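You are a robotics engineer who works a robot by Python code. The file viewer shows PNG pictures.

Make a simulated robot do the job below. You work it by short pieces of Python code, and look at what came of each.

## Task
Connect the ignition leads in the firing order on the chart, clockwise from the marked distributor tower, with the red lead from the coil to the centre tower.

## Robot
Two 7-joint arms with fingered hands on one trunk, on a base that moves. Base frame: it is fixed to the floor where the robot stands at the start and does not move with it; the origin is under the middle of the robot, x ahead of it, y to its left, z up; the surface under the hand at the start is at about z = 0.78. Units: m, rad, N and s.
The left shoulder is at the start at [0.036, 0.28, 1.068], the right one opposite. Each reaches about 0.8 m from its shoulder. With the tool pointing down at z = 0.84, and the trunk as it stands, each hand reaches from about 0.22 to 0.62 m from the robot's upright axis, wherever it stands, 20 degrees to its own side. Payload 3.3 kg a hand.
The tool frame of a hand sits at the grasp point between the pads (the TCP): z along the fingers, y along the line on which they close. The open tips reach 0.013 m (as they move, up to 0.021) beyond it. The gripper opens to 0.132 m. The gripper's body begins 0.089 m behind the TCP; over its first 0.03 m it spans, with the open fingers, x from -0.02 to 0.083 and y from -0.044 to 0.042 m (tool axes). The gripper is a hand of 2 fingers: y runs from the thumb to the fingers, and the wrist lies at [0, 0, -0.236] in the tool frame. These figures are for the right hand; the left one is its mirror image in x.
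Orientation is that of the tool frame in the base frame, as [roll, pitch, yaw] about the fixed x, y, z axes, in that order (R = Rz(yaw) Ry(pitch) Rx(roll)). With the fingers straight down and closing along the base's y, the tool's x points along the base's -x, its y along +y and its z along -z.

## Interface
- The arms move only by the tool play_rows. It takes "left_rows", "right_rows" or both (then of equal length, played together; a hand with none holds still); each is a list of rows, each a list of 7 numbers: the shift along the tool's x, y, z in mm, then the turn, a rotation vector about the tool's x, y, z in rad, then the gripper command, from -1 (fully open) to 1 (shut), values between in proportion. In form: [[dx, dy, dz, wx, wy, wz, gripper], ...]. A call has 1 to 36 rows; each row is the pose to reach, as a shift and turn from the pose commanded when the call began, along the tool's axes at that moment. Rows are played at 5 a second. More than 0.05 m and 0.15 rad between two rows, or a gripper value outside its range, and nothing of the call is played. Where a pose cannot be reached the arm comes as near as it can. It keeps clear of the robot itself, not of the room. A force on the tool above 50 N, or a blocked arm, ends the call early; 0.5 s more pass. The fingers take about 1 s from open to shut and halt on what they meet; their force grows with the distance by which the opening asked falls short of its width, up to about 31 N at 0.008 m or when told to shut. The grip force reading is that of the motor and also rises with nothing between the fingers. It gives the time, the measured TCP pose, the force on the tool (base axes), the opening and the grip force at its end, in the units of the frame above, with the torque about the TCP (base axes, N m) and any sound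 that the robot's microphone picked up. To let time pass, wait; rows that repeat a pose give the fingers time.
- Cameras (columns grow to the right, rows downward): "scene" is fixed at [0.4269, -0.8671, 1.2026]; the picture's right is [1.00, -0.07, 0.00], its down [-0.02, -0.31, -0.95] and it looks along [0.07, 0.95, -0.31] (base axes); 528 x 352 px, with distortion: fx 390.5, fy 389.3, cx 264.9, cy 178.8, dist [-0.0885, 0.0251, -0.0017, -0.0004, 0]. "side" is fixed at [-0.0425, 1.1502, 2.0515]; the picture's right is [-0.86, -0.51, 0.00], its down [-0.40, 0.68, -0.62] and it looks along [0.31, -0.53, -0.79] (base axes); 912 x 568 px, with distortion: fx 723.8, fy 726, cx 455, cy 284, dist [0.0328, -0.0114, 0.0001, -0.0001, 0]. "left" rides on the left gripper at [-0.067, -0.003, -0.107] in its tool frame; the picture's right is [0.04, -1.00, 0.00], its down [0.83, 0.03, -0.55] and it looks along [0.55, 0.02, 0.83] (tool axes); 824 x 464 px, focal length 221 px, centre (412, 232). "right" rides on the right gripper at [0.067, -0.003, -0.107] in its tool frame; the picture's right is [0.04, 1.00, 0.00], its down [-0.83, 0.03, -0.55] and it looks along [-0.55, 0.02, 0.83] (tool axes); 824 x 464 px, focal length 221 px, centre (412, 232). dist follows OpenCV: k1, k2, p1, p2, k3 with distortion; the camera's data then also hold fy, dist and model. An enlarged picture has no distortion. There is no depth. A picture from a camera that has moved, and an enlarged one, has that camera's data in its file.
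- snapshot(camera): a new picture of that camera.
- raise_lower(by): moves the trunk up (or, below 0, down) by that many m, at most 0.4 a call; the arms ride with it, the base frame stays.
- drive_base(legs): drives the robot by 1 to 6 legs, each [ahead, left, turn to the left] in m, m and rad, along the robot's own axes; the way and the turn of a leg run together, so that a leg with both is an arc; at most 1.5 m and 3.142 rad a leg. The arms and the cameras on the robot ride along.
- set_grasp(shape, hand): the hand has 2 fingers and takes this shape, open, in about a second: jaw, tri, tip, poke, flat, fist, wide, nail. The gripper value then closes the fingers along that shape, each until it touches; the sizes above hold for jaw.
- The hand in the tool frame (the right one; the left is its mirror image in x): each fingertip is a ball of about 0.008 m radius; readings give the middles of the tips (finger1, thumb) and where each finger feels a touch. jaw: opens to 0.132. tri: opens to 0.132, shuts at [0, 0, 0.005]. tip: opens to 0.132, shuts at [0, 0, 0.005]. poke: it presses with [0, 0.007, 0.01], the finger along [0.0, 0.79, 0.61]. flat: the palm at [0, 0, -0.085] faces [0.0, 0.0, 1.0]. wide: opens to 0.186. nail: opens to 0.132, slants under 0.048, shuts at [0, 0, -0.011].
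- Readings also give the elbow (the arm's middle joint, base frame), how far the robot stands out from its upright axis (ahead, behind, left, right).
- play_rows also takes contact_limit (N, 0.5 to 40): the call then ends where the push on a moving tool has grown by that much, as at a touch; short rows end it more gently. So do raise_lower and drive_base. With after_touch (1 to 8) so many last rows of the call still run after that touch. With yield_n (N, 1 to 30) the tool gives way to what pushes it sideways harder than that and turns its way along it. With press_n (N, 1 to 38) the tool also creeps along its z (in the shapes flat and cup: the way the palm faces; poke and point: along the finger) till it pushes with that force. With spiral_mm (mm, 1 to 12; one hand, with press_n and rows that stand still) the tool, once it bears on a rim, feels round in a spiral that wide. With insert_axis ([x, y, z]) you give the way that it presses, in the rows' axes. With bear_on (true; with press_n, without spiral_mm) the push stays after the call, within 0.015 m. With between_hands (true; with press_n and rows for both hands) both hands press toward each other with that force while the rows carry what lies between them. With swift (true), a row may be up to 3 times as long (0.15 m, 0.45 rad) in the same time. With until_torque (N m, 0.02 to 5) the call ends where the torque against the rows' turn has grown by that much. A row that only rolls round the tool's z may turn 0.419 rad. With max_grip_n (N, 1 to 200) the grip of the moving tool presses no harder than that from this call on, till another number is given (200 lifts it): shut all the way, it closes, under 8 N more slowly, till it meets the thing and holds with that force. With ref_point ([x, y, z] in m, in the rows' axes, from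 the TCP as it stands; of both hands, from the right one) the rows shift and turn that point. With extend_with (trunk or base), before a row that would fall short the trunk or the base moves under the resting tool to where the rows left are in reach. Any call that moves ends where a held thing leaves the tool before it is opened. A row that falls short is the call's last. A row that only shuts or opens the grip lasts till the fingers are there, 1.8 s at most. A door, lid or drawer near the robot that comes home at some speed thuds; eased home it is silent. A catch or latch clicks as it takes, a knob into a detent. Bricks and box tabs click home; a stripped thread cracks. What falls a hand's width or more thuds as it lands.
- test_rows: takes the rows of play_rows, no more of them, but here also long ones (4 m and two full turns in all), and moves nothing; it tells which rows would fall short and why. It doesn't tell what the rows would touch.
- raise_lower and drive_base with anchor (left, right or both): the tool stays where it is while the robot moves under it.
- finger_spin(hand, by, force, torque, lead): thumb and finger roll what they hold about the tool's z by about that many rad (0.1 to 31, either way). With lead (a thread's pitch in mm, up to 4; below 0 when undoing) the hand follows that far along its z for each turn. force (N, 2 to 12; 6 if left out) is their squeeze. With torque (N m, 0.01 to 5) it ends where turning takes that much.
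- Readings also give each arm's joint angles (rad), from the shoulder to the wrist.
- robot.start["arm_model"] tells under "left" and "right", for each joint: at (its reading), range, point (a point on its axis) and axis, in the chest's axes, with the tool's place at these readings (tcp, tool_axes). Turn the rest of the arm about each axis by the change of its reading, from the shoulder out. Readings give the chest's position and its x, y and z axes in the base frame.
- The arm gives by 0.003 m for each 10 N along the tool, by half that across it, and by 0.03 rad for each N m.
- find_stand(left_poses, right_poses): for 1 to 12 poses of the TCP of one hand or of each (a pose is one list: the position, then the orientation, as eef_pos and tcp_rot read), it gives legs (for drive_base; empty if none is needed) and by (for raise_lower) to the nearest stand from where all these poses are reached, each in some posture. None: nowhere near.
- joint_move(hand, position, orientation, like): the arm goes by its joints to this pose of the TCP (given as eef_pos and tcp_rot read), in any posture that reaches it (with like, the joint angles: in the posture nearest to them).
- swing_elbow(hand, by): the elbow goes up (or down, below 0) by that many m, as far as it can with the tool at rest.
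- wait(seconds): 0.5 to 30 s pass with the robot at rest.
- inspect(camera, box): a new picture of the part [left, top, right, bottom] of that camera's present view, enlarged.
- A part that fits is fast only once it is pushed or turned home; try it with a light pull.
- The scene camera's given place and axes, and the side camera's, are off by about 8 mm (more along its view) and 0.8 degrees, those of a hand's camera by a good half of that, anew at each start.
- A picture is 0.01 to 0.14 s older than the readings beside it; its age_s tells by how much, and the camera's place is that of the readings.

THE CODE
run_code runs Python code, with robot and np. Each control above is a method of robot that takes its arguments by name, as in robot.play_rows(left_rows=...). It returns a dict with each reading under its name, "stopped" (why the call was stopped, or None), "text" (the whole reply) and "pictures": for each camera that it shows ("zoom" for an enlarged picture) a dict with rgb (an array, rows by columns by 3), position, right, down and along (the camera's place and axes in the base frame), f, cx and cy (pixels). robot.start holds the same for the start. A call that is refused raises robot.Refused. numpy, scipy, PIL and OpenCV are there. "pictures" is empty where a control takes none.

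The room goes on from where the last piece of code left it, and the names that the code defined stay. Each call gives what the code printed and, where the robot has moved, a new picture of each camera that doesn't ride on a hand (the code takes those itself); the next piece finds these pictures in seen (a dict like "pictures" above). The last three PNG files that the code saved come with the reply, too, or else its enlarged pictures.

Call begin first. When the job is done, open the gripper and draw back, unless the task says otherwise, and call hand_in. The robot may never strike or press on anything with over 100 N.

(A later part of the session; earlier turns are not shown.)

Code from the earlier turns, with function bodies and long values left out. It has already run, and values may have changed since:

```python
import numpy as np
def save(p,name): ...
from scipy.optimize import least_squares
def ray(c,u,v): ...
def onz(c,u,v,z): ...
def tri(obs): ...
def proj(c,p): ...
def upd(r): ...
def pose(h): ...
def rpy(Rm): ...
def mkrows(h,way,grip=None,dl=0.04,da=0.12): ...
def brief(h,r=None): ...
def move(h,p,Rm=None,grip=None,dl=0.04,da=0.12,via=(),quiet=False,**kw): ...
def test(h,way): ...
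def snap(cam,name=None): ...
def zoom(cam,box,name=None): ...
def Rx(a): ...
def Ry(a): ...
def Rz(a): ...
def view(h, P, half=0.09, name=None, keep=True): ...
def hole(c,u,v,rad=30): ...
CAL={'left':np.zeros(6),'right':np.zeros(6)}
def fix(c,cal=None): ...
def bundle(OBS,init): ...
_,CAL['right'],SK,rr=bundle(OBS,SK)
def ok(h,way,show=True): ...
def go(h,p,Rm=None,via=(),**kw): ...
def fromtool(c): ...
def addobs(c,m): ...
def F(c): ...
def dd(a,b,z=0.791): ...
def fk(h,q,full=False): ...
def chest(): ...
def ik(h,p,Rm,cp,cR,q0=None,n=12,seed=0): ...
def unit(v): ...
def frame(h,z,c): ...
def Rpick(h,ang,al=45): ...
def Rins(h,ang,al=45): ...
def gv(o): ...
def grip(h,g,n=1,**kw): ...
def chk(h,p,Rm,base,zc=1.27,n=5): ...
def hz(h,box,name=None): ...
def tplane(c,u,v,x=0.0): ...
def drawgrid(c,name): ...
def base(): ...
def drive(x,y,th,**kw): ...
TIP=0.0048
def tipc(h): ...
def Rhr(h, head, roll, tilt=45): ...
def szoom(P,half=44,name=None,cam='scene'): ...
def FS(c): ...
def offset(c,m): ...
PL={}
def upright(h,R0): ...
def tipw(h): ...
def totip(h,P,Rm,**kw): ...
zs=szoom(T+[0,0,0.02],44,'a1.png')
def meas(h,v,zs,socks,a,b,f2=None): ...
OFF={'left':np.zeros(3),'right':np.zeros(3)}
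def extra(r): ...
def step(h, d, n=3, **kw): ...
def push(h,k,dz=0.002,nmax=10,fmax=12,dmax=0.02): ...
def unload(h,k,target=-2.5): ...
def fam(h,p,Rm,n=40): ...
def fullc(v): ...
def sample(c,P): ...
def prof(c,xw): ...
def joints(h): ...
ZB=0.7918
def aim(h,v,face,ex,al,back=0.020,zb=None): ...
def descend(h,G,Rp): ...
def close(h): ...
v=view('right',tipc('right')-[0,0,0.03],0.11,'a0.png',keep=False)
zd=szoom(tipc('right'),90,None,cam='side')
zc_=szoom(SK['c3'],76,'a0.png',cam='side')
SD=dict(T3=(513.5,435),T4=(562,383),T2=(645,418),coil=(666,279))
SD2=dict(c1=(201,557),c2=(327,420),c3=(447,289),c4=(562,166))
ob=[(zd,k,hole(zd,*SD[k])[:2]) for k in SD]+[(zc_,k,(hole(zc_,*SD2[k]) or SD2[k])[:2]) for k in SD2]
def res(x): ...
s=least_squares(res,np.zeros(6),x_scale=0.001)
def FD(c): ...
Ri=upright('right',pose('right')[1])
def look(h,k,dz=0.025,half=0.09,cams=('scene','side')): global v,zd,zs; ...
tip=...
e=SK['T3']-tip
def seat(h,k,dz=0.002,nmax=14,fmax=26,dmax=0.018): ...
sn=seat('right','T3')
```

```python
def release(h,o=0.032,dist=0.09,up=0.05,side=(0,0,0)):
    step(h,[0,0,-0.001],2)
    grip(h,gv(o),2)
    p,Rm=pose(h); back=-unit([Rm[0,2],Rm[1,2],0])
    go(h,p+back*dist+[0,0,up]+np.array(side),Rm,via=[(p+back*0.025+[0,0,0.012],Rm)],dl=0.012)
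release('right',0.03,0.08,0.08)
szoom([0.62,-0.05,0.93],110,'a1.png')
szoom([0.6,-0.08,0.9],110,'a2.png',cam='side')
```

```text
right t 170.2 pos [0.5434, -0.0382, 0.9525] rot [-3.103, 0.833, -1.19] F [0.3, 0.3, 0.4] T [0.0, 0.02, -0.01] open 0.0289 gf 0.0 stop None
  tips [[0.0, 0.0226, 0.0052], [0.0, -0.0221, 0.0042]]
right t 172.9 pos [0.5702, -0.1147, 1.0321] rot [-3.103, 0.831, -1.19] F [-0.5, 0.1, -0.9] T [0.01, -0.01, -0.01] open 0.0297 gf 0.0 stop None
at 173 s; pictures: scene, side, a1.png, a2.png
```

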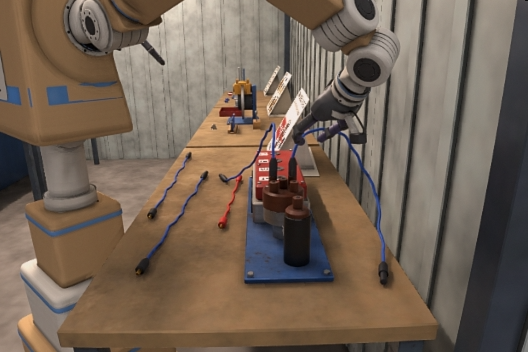

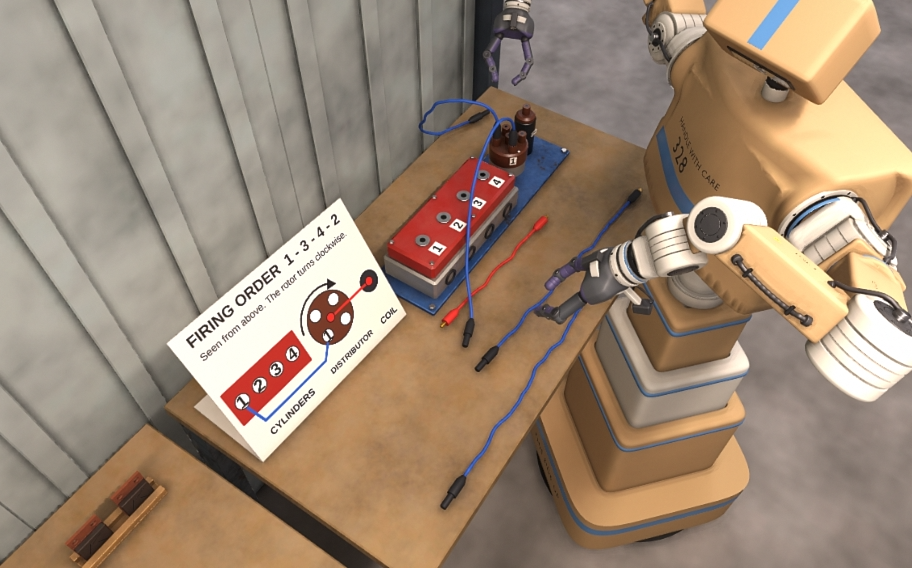

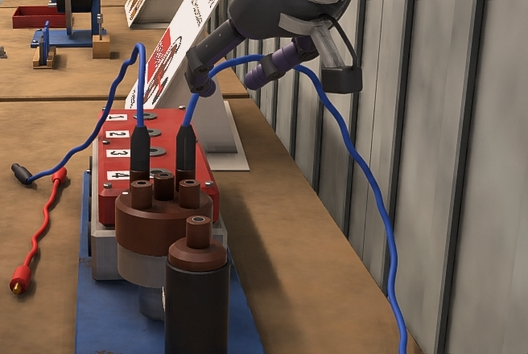

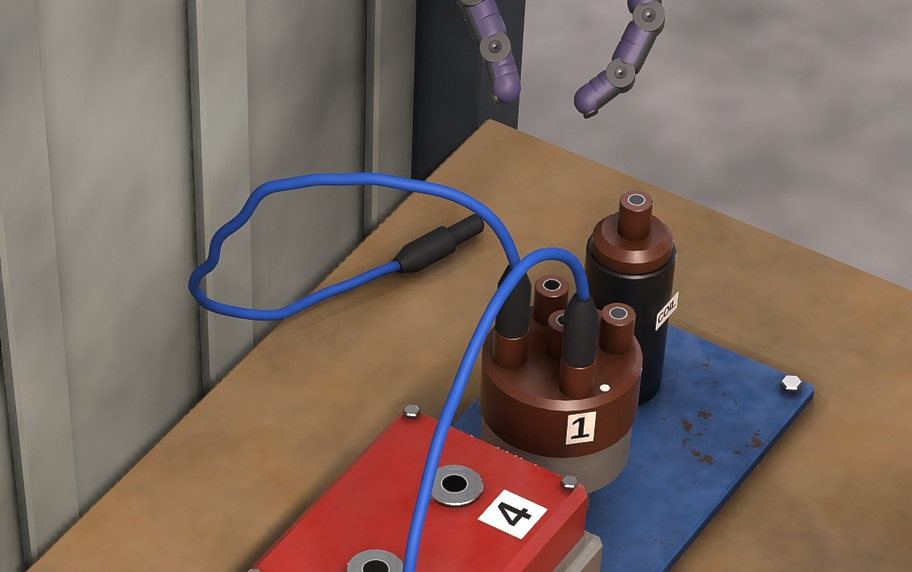

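```python
zd=szoom([0.38,0.37,0.80],76,'a0.png',cam='side')
go('right',[0.47,-0.10,1.19],Rins('right',85,45),via=[([0.56,-0.13,1.13],None)]); joints('right')
for b in [(-0.05,0.3,15),(-0.05,0.4,15),(-0.05,0.3,30),(-0.1,0.4,25),(-0.1,0.45,10)]:
    print(b,chk('right',[0.39,0.37,0.795],Rpick('right',112,35),b,1.267,3),'|',chk('right',SK['c1']+[0,0,0.025],Rins('right',35,38),b,1.267,3))
```

```text
right t 174.7 pos [0.4683, -0.1006, 1.1897] rot [3.139, 0.789, -1.668] F [0.2, 0.1, -0.1] T [-0.02, -0.02, 0.0] open 0.0297 gf 0.1 stop None
right [1.045, 2.506, -0.927, 2.196, -0.623, 0.949, -0.194] elbow [0.2143, -0.3776, 1.3852]
(-0.05, 0.3, 15) ('0.46', array([ 1.11,  0.06, -1.55,  0.56, -0.98,  0.36,  1.91]), array([0.29, 0.11, 1.14])) | ('0.88', array([ 0.96,  0.61, -1.33,  1.63, -0.36, -0.74, -0.11]), array([ 0.29, -0.05,  1.13]))
(-0.05, 0.4, 15) ('0.44', array([ 1.04,  0.44, -1.43,  0.97, -1.02,  0.25,  1.88]), array([0.3 , 0.1 , 1.13])) | ('0.74', array([ 0.88,  0.91, -1.28,  1.77, -0.33, -0.58, -0.15]), array([ 0.25, -0.03,  1.14]))
(-0.05, 0.3, 30) ('0.46', array([ 0.83,  0.58, -1.13,  1.24, -1.  , -0.02,  2.06]), array([0.35, 0.05, 1.1 ])) | ('0.57', array([ 0.09,  0.36, -0.07,  1.94, -0.5 , -1.01, -0.87]), array([0.21, 0.01, 1.  ]))
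(-0.1, 0.4, 25) ('0.46', array([ 1.  ,  0.63, -1.38,  0.97, -1.  ,  0.31,  1.87]), array([0.3 , 0.11, 1.14])) | ('0.75', array([ 0.82,  1.11, -1.25,  1.76, -0.26, -0.51, -0.09]), array([ 0.25, -0.02,  1.17]))
(-0.1, 0.45, 10) ('0.35', array([ 1.21,  0.13, -2.21,  0.39, -0.59,  0.99,  2.11]), array([0.24, 0.21, 1.15])) | ('1.06', array([ 0.99,  0.79, -1.27,  1.42, -0.41, -0.3 , -0.24]), array([0.19, 0.03, 1.15]))
at 175 s; pictures: scene, side, a0.png
```

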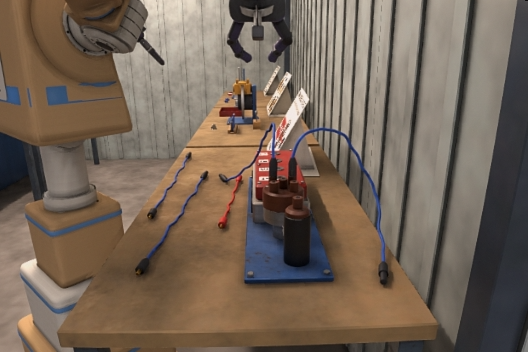

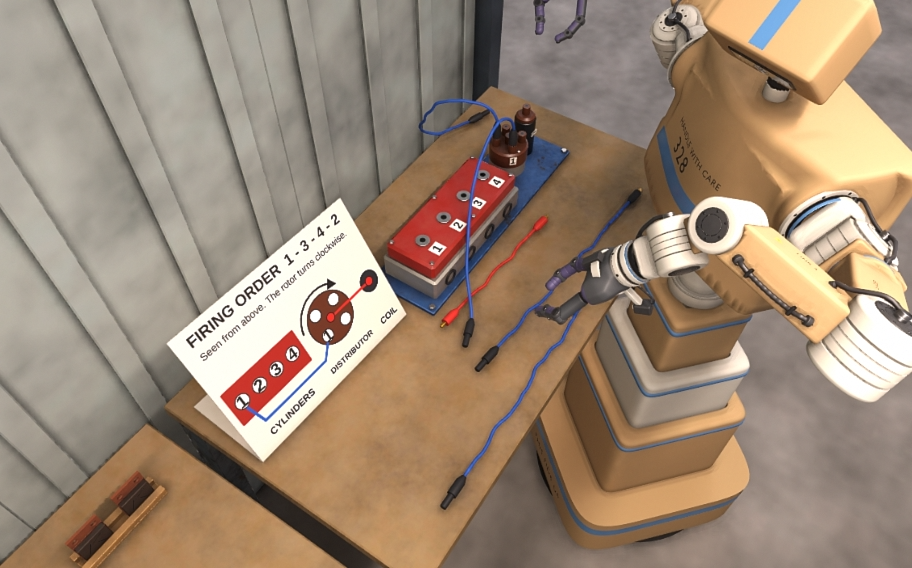

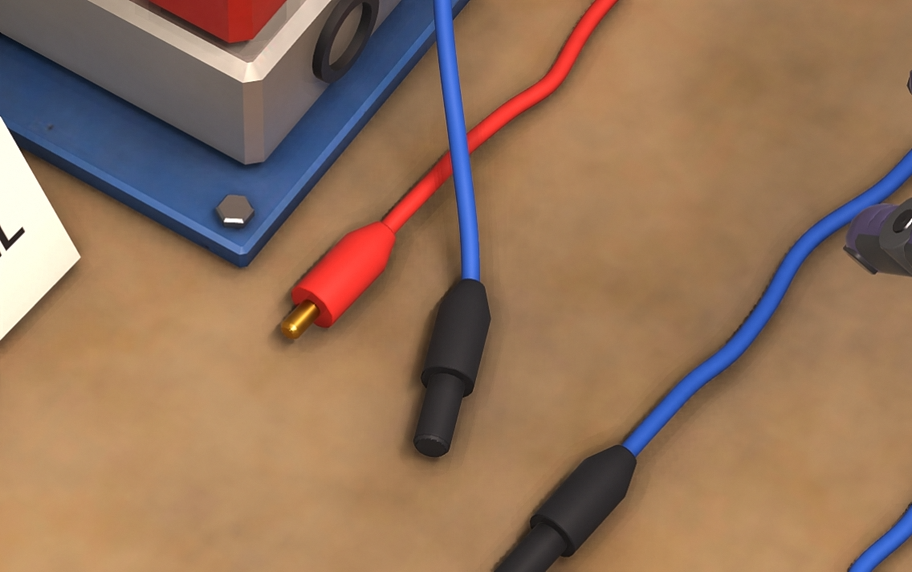

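```python
f=FD(zd); A=onz(f,448,381,ZB); B=onz(f,470,283,ZB); print(A,B,np.linalg.norm(A-B),onz(f,431,446,ZB))
t=unit(A-B); hd=np.degrees(np.arctan2(t[1],t[0])); print(hd); G=A-t*0.02
drive(-0.06,0.35,25); joints('right'); print(pose('right')[0],pose('left')[0])
Rp=Rpick('right',hd,35)
way=[([0.42,0.2,1.15],Rhr('right',75,-150,42)),([0.39,0.3,1.08],Rhr('right',90,-90,38)),([0.38,0.36,1.0],Rhr('right',105,-35,35)),(G+[0,0,0.08],Rp)]
print(ok('right',way+[(G,Rp)]))
```

```text
[0.3619 0.3968 0.7918] [0.3763 0.3567 0.7918] 0.04269068507295506 [0.3533 0.4232 0.7918]
109.7742991596582
base [-0.0603, 0.3496, 0.437] stop None L [0.2569, 0.6939, 1.1699] R [0.3259, 0.0284, 1.1908]
right [1.045, 2.505, -0.93, 2.192, -0.621, 0.955, -0.199] elbow [-0.0042, -0.1418, 1.3846]
[0.3259 0.0284 1.1908] [0.2569 0.6939 1.1699]
True
at 178 s; pictures: scene, side
```

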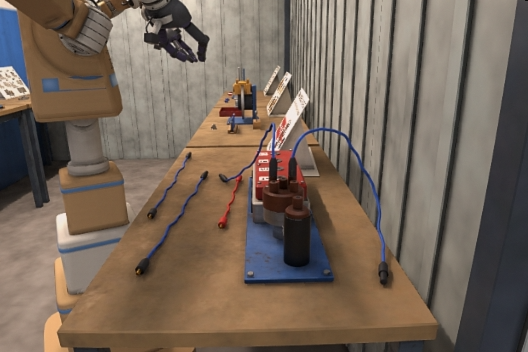

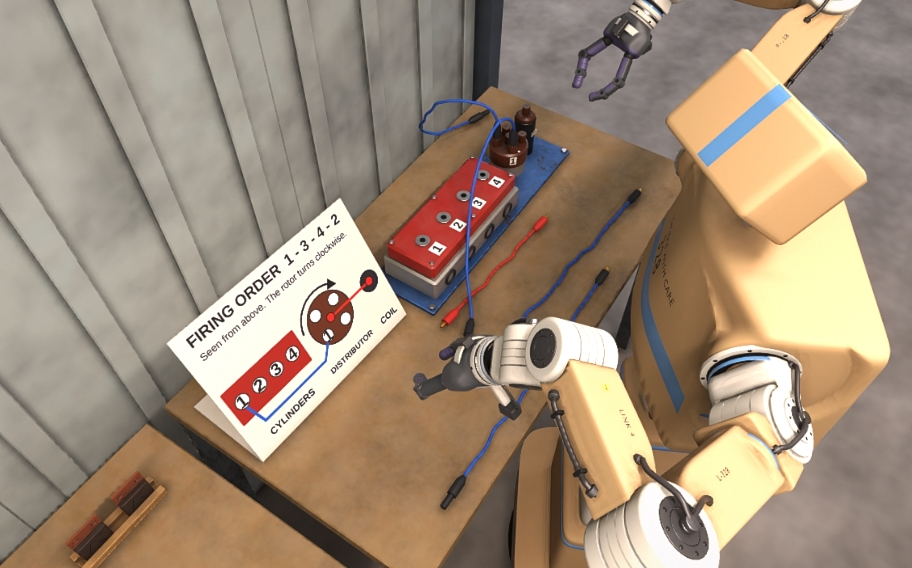

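```python
go('right',*way[1],via=way[:1],grip=gv(0.038))
go('right',G+[0,0,0.06]-Rp[:,2]*TIP,Rp,via=way[2:3],dl=0.025); joints('right')
v=view('right',G,0.09,'a0.png',keep=False); save(v['full'],'a1.png')
```

```text
right t 181.2 pos [0.3923, 0.3004, 1.0785] rot [2.476, -0.001, -3.138] F [-0.6, 0.0, 0.5] T [-0.02, -0.04, -0.01] open 0.0378 gf 0.0 stop None
right hand would fall short: row 5 (row 5: joint 1, 2 at its end (1 is at the shoulder); short by 0.074 m and 0.279 rad; another posture of the arm reaches the last pose; with extend_with the robot looks for a place from which the rows are in reach)
right fingertips at the last pose, as now bent (base frame): [[0.393, 0.386, 0.851], [0.342, 0.368, 0.851]]
Traceback (most recent call last):
  File "code54", line 3, in <module>
    go('right',G+[0,0,0.06]-Rp[:,2]*TIP,Rp,via=way[2:3],dl=0.025); joints('right')
    ~~^^^^^^^^^^^^^^^^^^^^^^^^^^^^^^^^^^^^^^^^^^^^^^^^^^^^^^^^^^^
  File "code10", line 9, in go
    if not ok(h,list(via)+[(p,Rm)]): raise RuntimeError('not reachable')
                                     ^^^^^^^^^^^^^^^^^^^^^^^^^^^^^^^^^^^
RuntimeError: not reachable
at 181 s; pictures: scene, side
```

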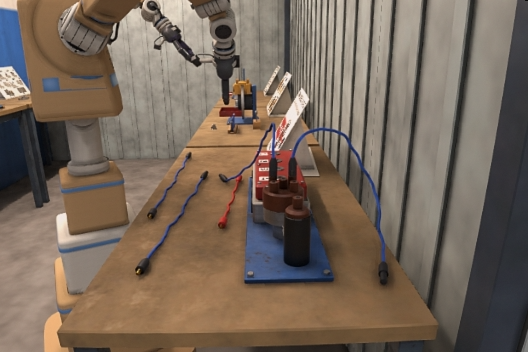

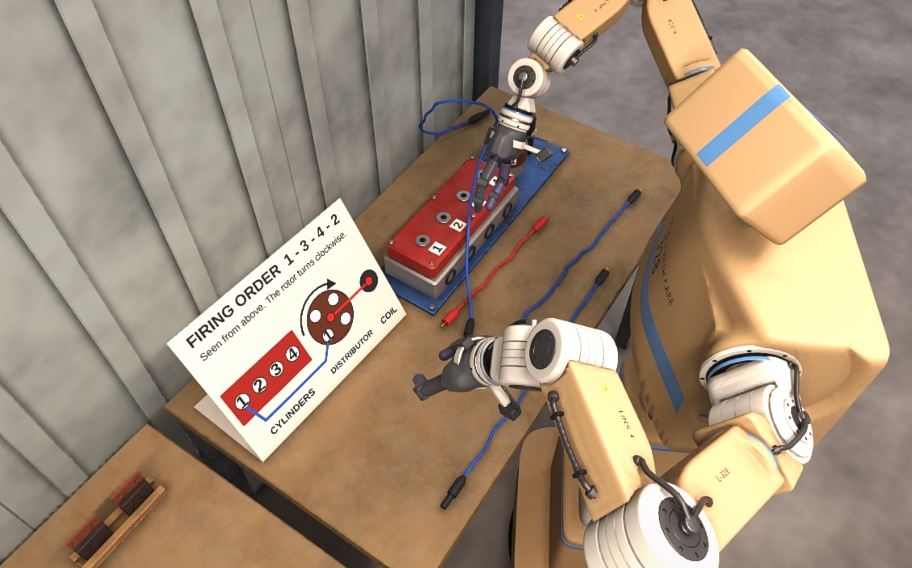

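```python
joints('right')
p,Rm=pose('right')
for e,q,m in fam('right',p,Rm)[:30:3]: print(e.round(2),q.round(2),round(m,2))
print()
for e,q,m in fam('right',G,Rp)[:30:3]: print(e.round(2),q.round(2),round(m,2))
```

```text
right [-0.55, 2.189, 0.429, 2.157, -0.391, 0.346, 1.628] elbow [0.2846, -0.0549, 1.3947]
[0.27 0.02 1.46] [-0.45  2.57 -0.03  2.15  0.18  0.36  1.75] 0.0
[0.27 0.01 1.46] [-0.45  2.54 -0.    2.15  0.14  0.36  1.74] 0.02
[ 0.28 -0.02  1.43] [-0.47  2.37  0.19  2.15 -0.11  0.36  1.69] 0.19
[ 0.29 -0.06  1.38] [ 2.51  1.01 -2.57  2.14 -0.5   0.34  1.61] 0.0
[ 0.3  -0.07  1.33] [-0.93  2.    1.05  2.13 -0.8   0.31  1.56] 0.22
[ 0.31 -0.07  1.3 ] [-1.15  1.97  1.34  2.12 -0.93  0.3   1.53] 0.0
[ 0.32 -0.06  1.23] [ 1.28  1.09 -0.84  2.09 -1.38  0.21  1.46] 0.09
[ 0.33 -0.05  1.21] [ 1.19  1.04 -0.7   2.08 -1.47  0.19  1.45] 0.0
[ 0.33 -0.05  1.21] [ 1.19  1.04 -0.7   2.08 -1.47  0.19  1.45] 0.0

[0.37 0.11 1.21] [ 1.52  0.46 -2.57  1.47  0.03  0.26  2.81] 0.0
[0.34 0.05 1.13] [ 1.03  0.66 -1.53  1.39 -0.78  0.1   2.26] 0.68
[0.29 0.07 1.06] [ 0.67  0.51 -0.75  1.26 -1.25 -0.23  1.91] 0.22
[0.28 0.08 1.04] [ 0.58  0.4  -0.46  1.2  -1.4  -0.42  1.79] 0.07
[0.27 0.09 1.04] [ 0.58  0.39 -0.42  1.19 -1.41 -0.45  1.78] 0.05
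[0.2  0.23 1.02] [ 0.51 -0.23  0.17  1.16  1.47 -1.9  -1.41] 0.0
[0.15 0.24 1.01] [ 0.39 -0.38  0.43  1.44  0.52 -1.8  -0.7 ] 0.02
at 181 s; pictures: none, as the robot has not moved
```

```python
go('right',[0.40,0.30,1.17],None)
p,Rm=pose('right')
r=upd(robot.joint_move(hand='right',position=[0.40,0.30,1.17],orientation=[float(x) for x in rpy(Rm)],like=[2.1,1.1,-1.7,2.1,-0.9,0.3,1.55])); brief('right'); joints('right')
print(ok('right',way[2:]+[(G,Rp)]))
```

```text
right t 182.4 pos [0.3991, 0.2989, 1.1706] rot [2.476, -0.001, -3.138] F [-0.7, -0.1, -0.9] T [0.01, 0.01, 0.03] open 0.0378 gf 0.0 stop None
right t 186.5 pos [0.4009, 0.2988, 1.171] rot [2.475, -0.005, -3.141] F [-0.4, 0.2, 0.1] T [-0.04, 0.0, 0.03] open 0.038 gf 0.1 stop None
right [2.11, 1.11, -1.587, 1.995, -1.175, 0.506, 1.581] elbow [0.305, -0.0633, 1.3355]
True
at 187 s; pictures: scene, side
```

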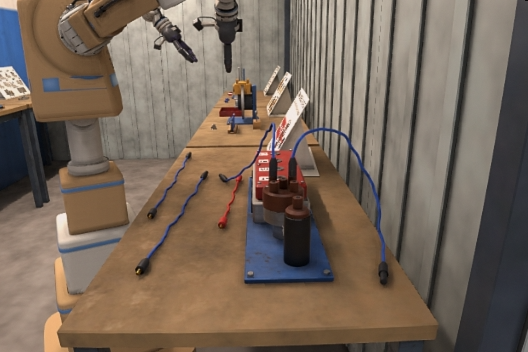

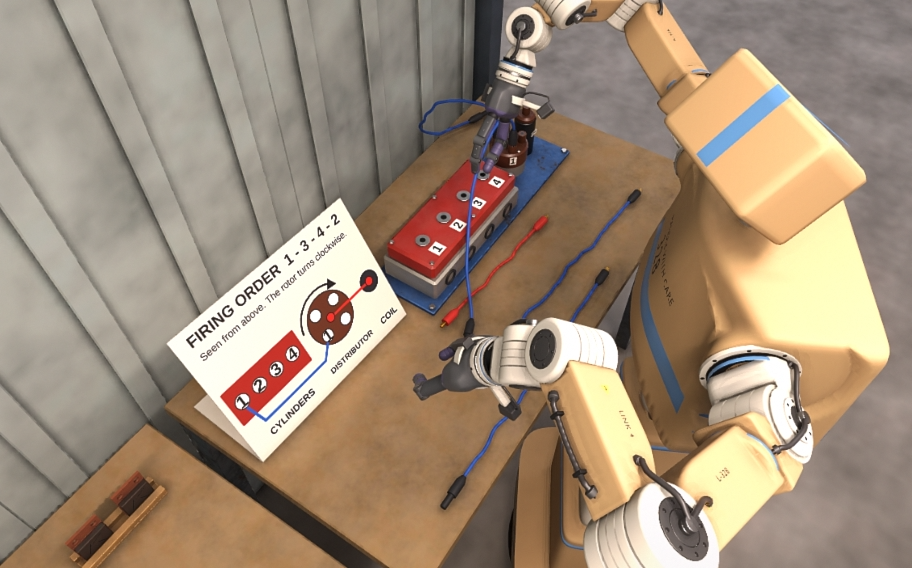

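```python
go('right',G+[0,0,0.06]-Rp[:,2]*TIP,Rp,via=way[2:3],dl=0.025); joints('right')
v=view('right',G,0.09,'a0.png',keep=False); save(v['full'],'a1.png')
szoom(G+[0,0,0.07],70,'a2.png')
```

```text
right t 190.0 pos [0.3695, 0.3752, 0.854] rot [3.141, -0.611, 1.917] F [0.7, -1.0, 0.3] T [0.0, 0.03, 0.03] open 0.038 gf 0.1 stop None
right [1.312, 0.745, -1.778, 1.625, -0.698, 0.147, 2.499] elbow [0.3575, 0.0385, 1.188]
at 190 s; pictures: scene, side, a0.png, a1.png, a2.png
```

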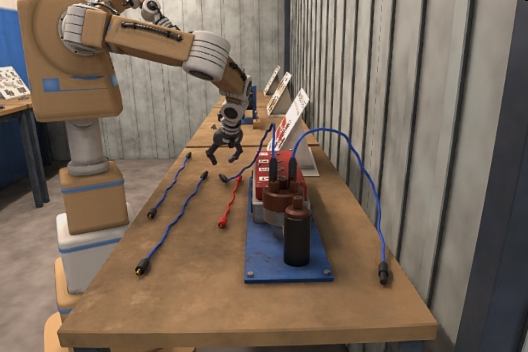

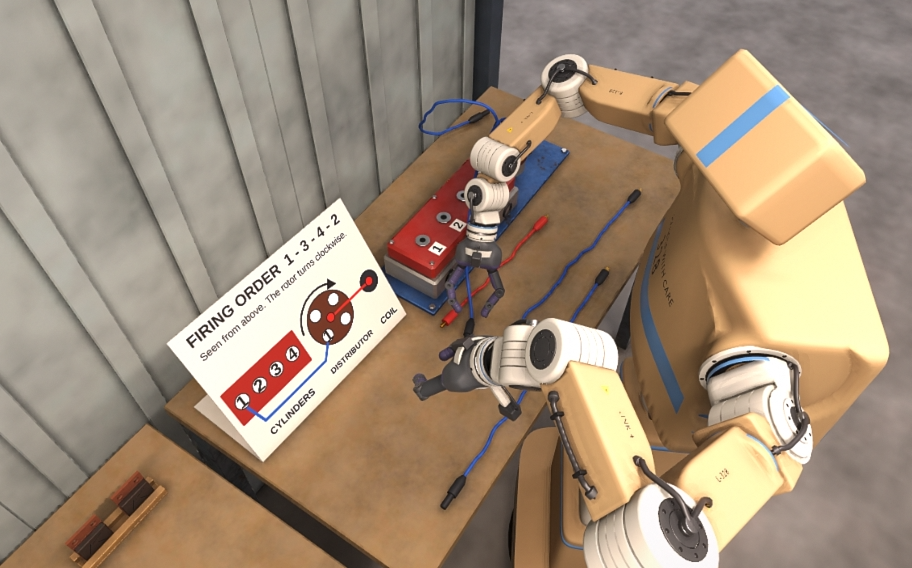

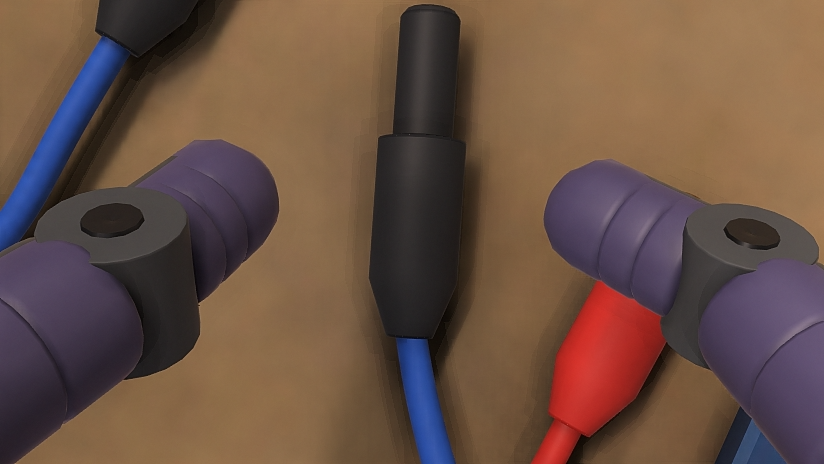

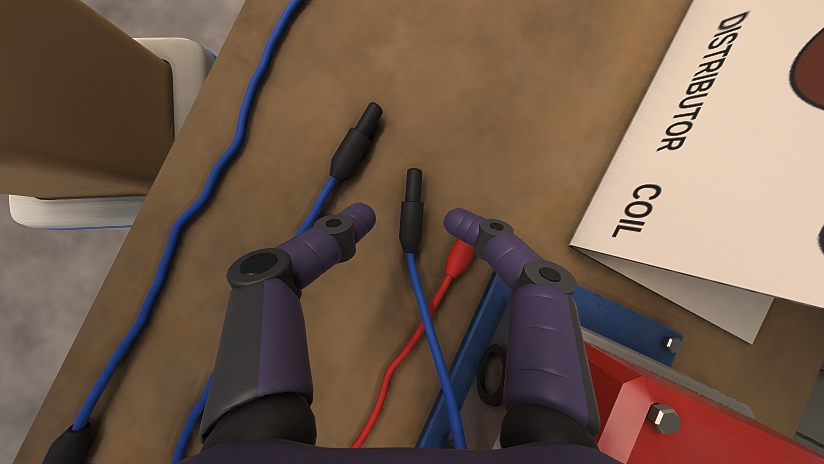

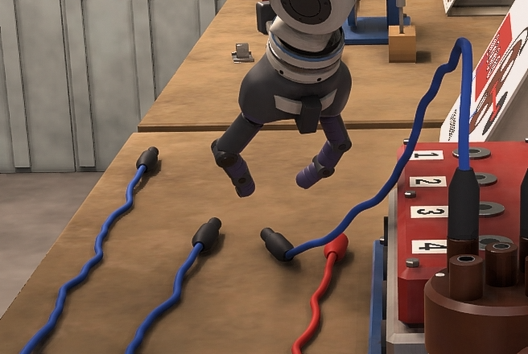

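```python
G,Rp=aim('right',v,(422,141),(413,336),35)
grip('right',gv(0.032),2)
v=descend('right',G,Rp); joints('right')
```

```text
face [0.3638 0.3977 0.7918] exit [0.3775 0.3592 0.7918] len 0.04084017405771381 heading 109.4644638416557
right t 190.9 pos [0.3696, 0.3751, 0.8542] rot [3.14, -0.611, 1.919] F [0.4, -0.2, 0.6] T [-0.03, -0.02, 0.03] open 0.0309 gf 0.0 stop None
  tips [[-0.0001, 0.0233, 0.0052], [0.0004, -0.0237, 0.0048]]
right t 192.0 pos [0.3714, 0.3772, 0.8078] rot [3.141, -0.611, 1.919] F [-0.1, 0.6, 0.7] T [0.01, 0.01, 0.03] open 0.0314 gf 0.1 stop None
right t 194.4 pos [0.3721, 0.378, 0.7953] rot [3.14, -0.608, 1.91] F [-1.0, 1.4, 2.3] T [-0.02, -0.05, -0.01] open 0.0316 gf 0.1 stop stopped in row 9 (right hand): the force on the tool changed by as much as was asked; the commanded pose now lies on the row's line, as far along as the tool got
tipc [0.3712 0.3806 0.7914] err [ 0.6823  1.7631 -0.4398]
right [1.192, 0.661, -1.831, 1.436, -0.578, 0.173, 2.402] elbow [0.3516, 0.0597, 1.1549]
at 194 s; pictures: scene, side, a0.png
```

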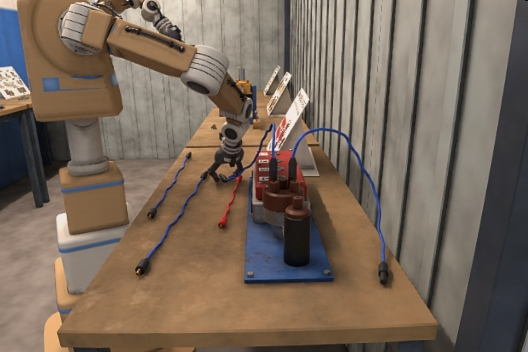

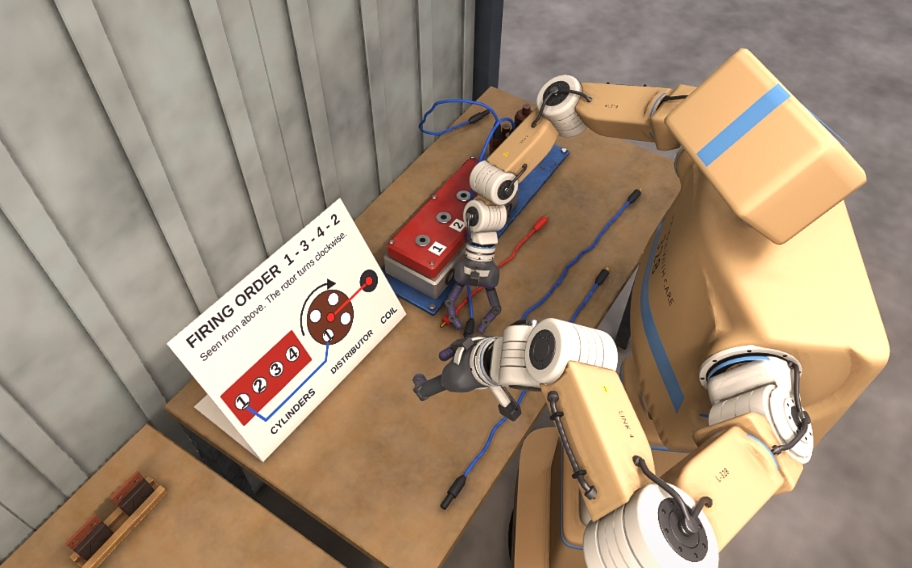

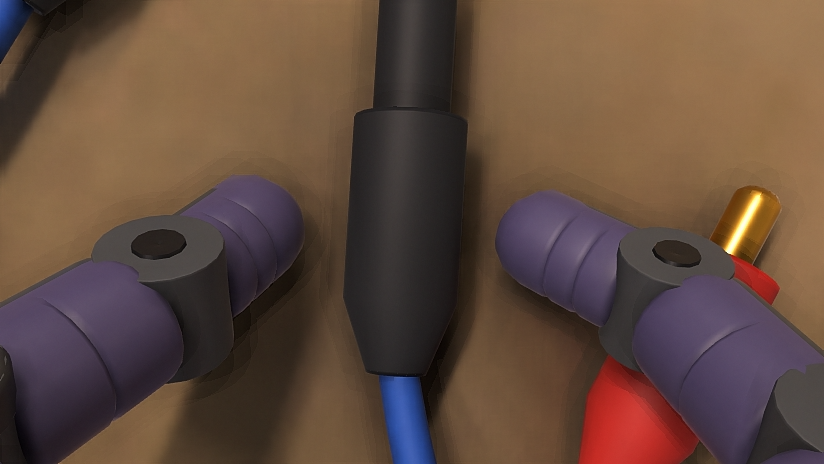

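```python
close('right')
p,Rm=pose('right')
way=[(p+[0.003,-0.008,0.03],Rm),([0.40,0.34,0.92],Rhr('right',105,-10,36)),([0.43,0.31,0.99],Rhr('right',90,-60,42)),([0.49,0.30,1.01],Rhr('right',62,-120,48)),([0.57,0.30,1.0],Rhr('right',35,-180,53))]
print(ok('right',way+[(SK['c1']+[0,0,0.02],Rins('right',35,35))]))
go('right',*way[2],via=way[:2],dl=0.015,da=0.1); joints('right')
szoom([0.47,0.2,0.97],80,'a1.png'); snap('right','a0.png')
```

```text
right t 196.9 pos [0.371, 0.3756, 0.7955] rot [-3.141, -0.609, 1.902] F [0.0, -0.2, 0.0] T [0.02, -0.01, 0.01] open 0.0184 gf 0.2 stop None
  tips [[0.0002, 0.0178, 0.0057], [0.0001, -0.019, 0.0055]]
right t 198.1 pos [0.3709, 0.3756, 0.7953] rot [-3.141, -0.609, 1.902] F [0.1, -0.5, -0.1] T [0.02, 0.0, -0.01] open 0.0151 gf 31.7 stop None
  tips [[-0.0005, 0.0151, 0.0039], [0.0008, -0.0132, 0.0039]]
[[0.0005, 0.0097, 0.004], [0.0002, -0.008, 0.0041]]
True
right t 201.9 pos [0.4293, 0.3097, 0.9907] rot [2.478, -0.337, 2.743] F [-0.1, 0.6, -0.1] T [0.01, 0.03, 0.0] open 0.0151 gf 31.2 stop None
right [1.62, 1.145, -1.778, 1.913, -0.71, 0.211, 1.775] elbow [0.3187, -0.061, 1.2557]
at 202 s; pictures: scene, side, a1.png, a0.png
```

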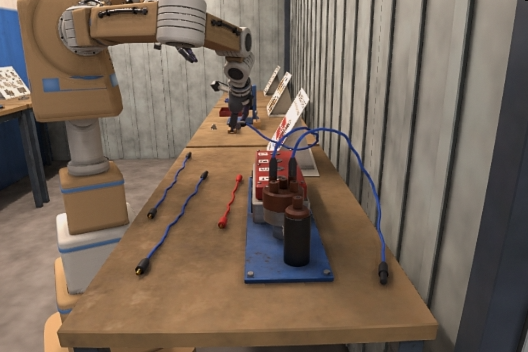

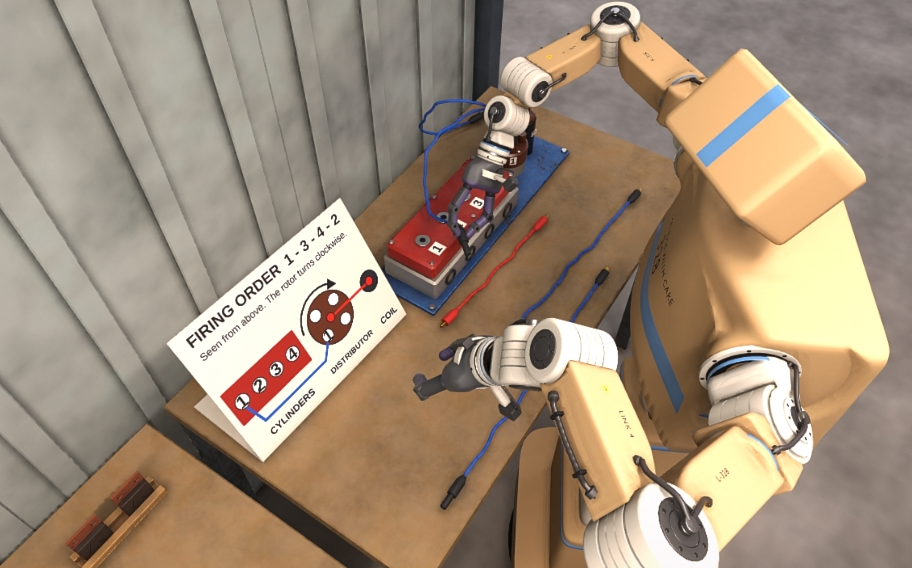

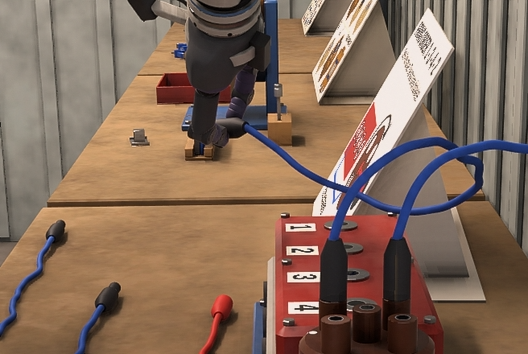

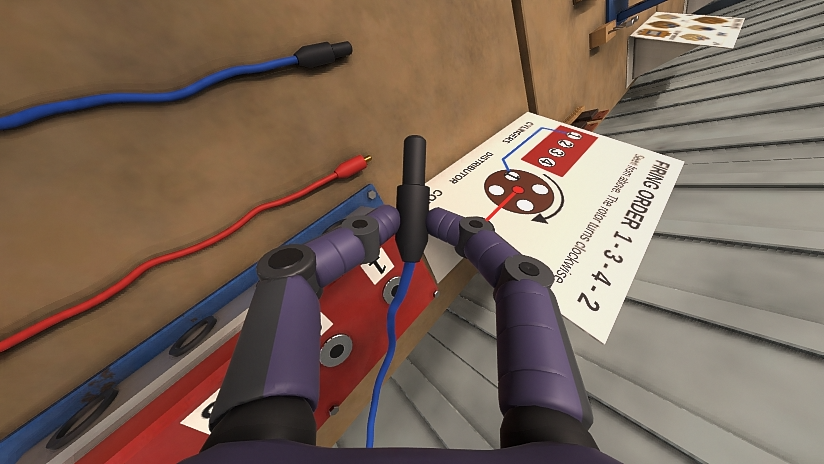

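```python
go('right',SK['c1']+[0.005,0,0.085],Rhr('right',35,-180,55),via=way[3:4],dl=0.015,da=0.1); joints('right')
PL['right']=dict(tip=np.array([0.0385,0,0.030]),ax=np.array([0.82,0,0.57]))
look('right','c1',0.05,0.11)
```

```text
right t 205.8 pos [0.5407, 0.2996, 0.9796] rot [3.139, 0.96, -2.541] F [-0.3, 0.3, 0.2] T [0.0, -0.05, 0.03] open 0.015 gf 30.7 stop None
right [1.527, 1.068, -1.972, 2.037, -0.237, -0.745, 0.286] elbow [0.3268, -0.0448, 1.2367]
hand: hole [413.9096  29.2247] tip [399.2891 190.8446]
scene: hole [283.0908 259.2125] tip [294.7961 184.7382]
side: hole [451.2856 384.4242] tip [430.904  307.6031]
at 206 s; pictures: scene, side, a0.png, a1.png, a2.png
```

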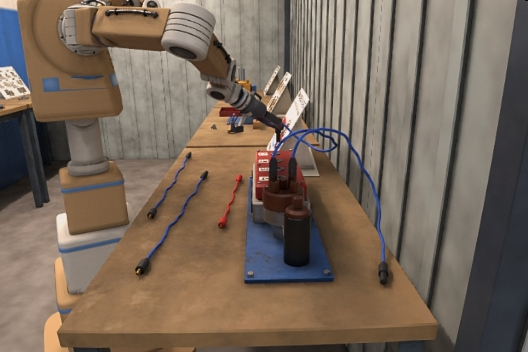

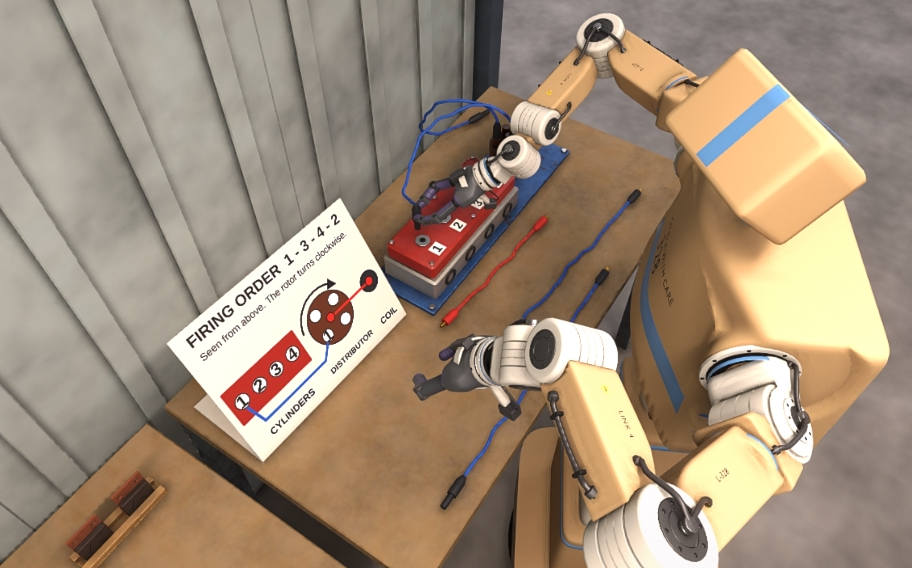

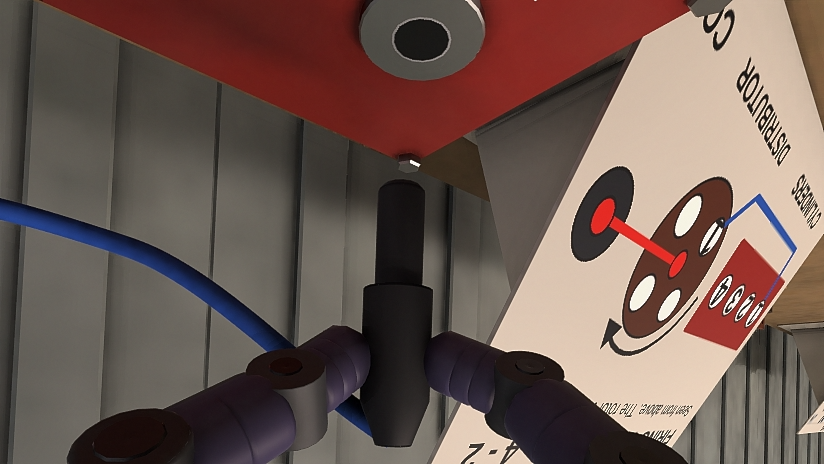

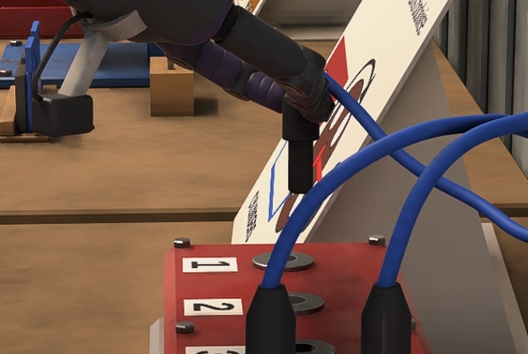

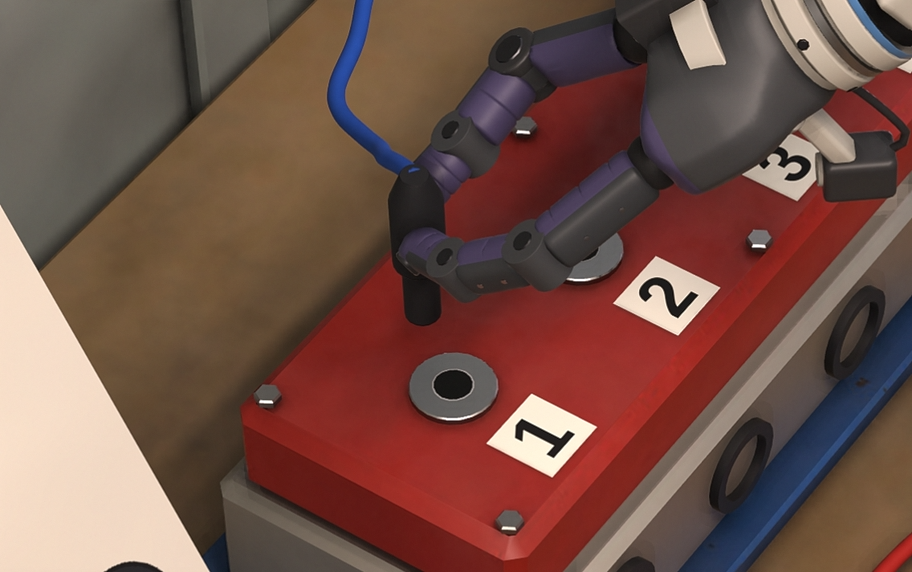

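```python
def meas3(h,socks,tips,exits):
    # tips/exits: dict cam-> pixel ; cams 'h','s','d'
    p,Rm=v['tool']; fa=F(v); cams={'s':FS(zs) if 's' in tips or 's' in exits else None,'d':FD(zd) if 'd' in tips or 'd' in exits else None}
    mm={}
    for k,uv in socks.items():
        hh=hole(v,*uv,rad=45); mm[k]=hh[:2] if hh is not None and np.hypot(hh[0]-uv[0],hh[1]-uv[1])<2.5 else uv
    def mmres(f,P,uv):
        return (proj(f,P)-uv)*((P-f['position'])@f['along'])/f['f']*1000
    def res(x):
        off,tp,ex=x[:3],x[3:6],x[6:9]; out=[(off-OFF[h])/0.003]
        for k in mm: out.append(mmres(fa,SK[k]+off,mm[k])/0.3)
        for P,obs in ((tp,tips),(ex,exits)):
            for c,uv in obs.items():
                out.append(mmres(fa,P+off,uv)/0.4 if c=='h' else mmres(cams[c],P,uv)/0.7)
        return np.concatenate(out)
    t0=tipw(h)-OFF[h]; s=least_squares(res,np.r_[OFF[h],t0,t0+[0,0,0.06]],x_scale=0.001)
    off,tp,ex=s.x[:3],s.x[3:6],s.x[6:9]; OFF[h]=off
    PL[h]=dict(tip=Rm.T@(tp+off-p),ax=Rm.T@unit(tp-ex))
    print('off',off,'tip',tp,'axis',unit(tp-ex),'len',round(np.linalg.norm(tp-ex),4),'res',s.fun.round(1),'\n tool',PL[h])
    return tp
tip=meas3('right',dict(c1=(422,39)),dict(h=(400,188),s=(299.5,190),d=(422,313)),dict(h=(394,443),d=(413,174)))
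Ri=upright('right',pose('right')[1])
totip('right',SK['c1']+OFF['right']+[0,0,0.006],Ri,dl=0.008,da=0.04)
look('right','c1',0.03,0.10)
```

```text
off [ 0.0034  0.0037 -0.0019] tip [0.5432 0.3007 0.9299] axis [-0.0057 -0.0184 -0.9998] len 0.0699 res [ 0.3  0.9  0.2 -0.5 -0.3  0.6  0.3  0.8  0.9  0.6 -0.6 -0.   0.  -0.   0. ] 
 tool {'tip': array([0.038 , 0.0005, 0.0358]), 'ax': array([ 0.8277, -0.0134,  0.561 ])}
right t 207.0 pos [0.5317, 0.2965, 0.9507] rot [3.125, 0.973, -2.554] F [-0.3, 0.3, 0.4] T [0.0, -0.03, -0.01] open 0.015 gf 30.5 stop None
hand: hole [408.7341  92.5944] tip [406.2022 120.4356]
scene: hole [283.5121 220.3654] tip [284.2848 208.3712]
side: hole [451.2856 345.8242] tip [450.2824 333.1085]
at 207 s; pictures: scene, side, a0.png, a1.png, a2.png
```

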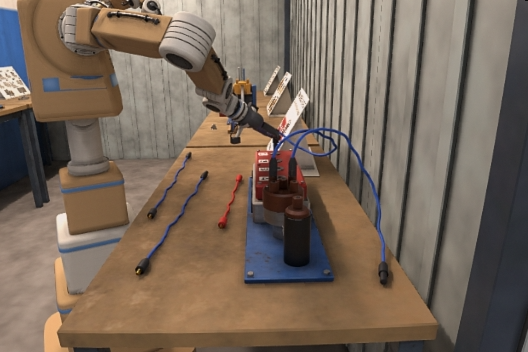

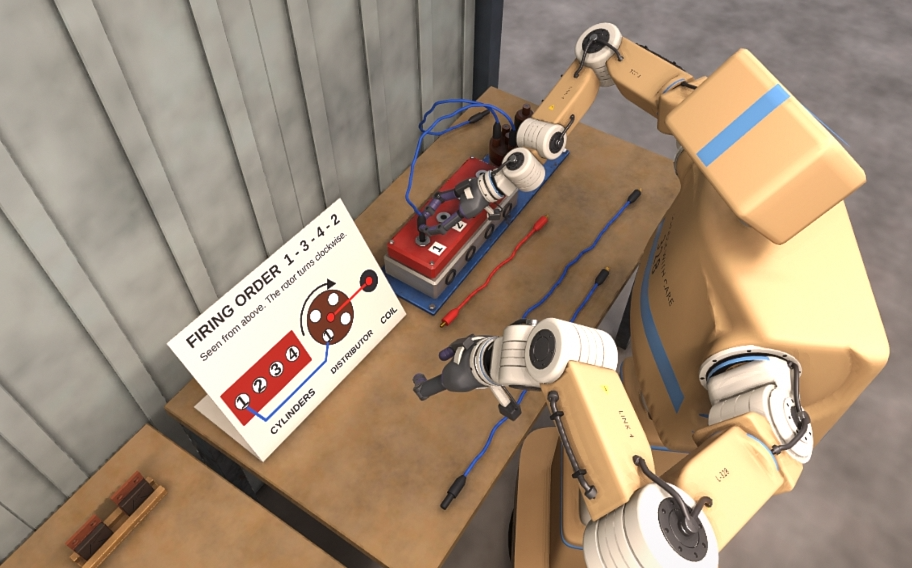

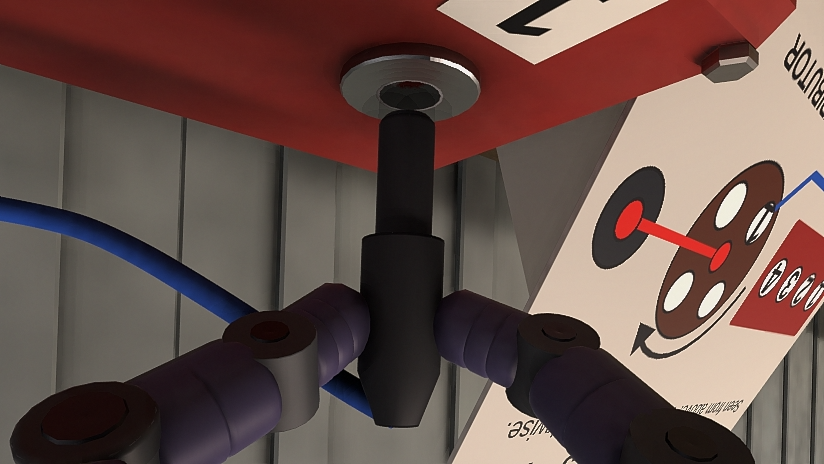

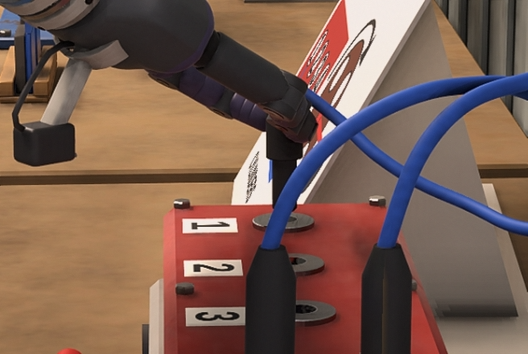

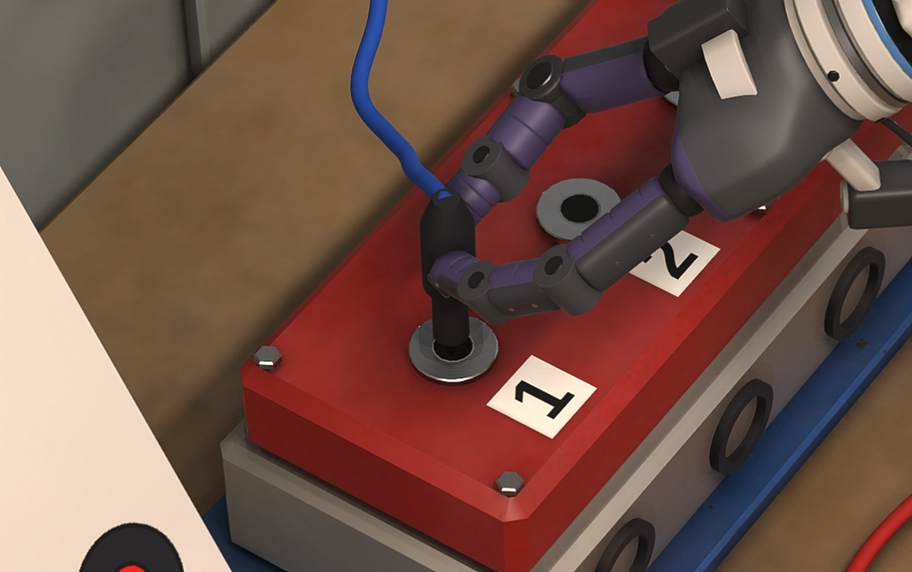

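```python
r=step('right',[-0.0002,0.0003,-0.004])
r=push('right','c1',0.002,12,6,0.016)
look('right','c1',0.02,0.10)
```

```text
[ 0.1 -0.4  0.4] [ 0.25  0.18 -0.07] 0.0151 None []
[-0.1 -1.   2.1] [ 0.26 -0.95  0.92] 0.0151 None []
[0.4 1.4 4.5] [ 0.2   0.19 -0.5 ] 0.0151 None []
[1.1 1.3 5.8] [-0.09 -0.08  0.02] 0.0151 None []
[-0.4 -0.9  7.4] [ 0.31  0.06 -0.22] 0.0151 None []
[-0.6  0.3  9.7] [ 0.57 -0.57  1.68] 0.0151 None []
[ 0.5  0.6 11.2] [-0.01 -0.57  4.12] 0.0151 None []
[ 0.5 -0.8 13.2] [ 0.14 -0.74  3.47] 0.0151 None []
[ 0.5  0.  15. ] [ 0.11 -0.77  3.34] 0.0156 None []
[ 1.7  1.3 16.7] [ 0.48 -1.    4.72] 0.0157 None []
hand: hole [410.4567 146.0757] tip [412.4289  71.2143]
scene: hole [283.3788 199.295 ] tip [280.273  231.2589]
side: hole [445.2941 327.7695] tip [452.5124 357.8811]
at 215 s; pictures: scene, side, a0.png, a1.png, a2.png
```

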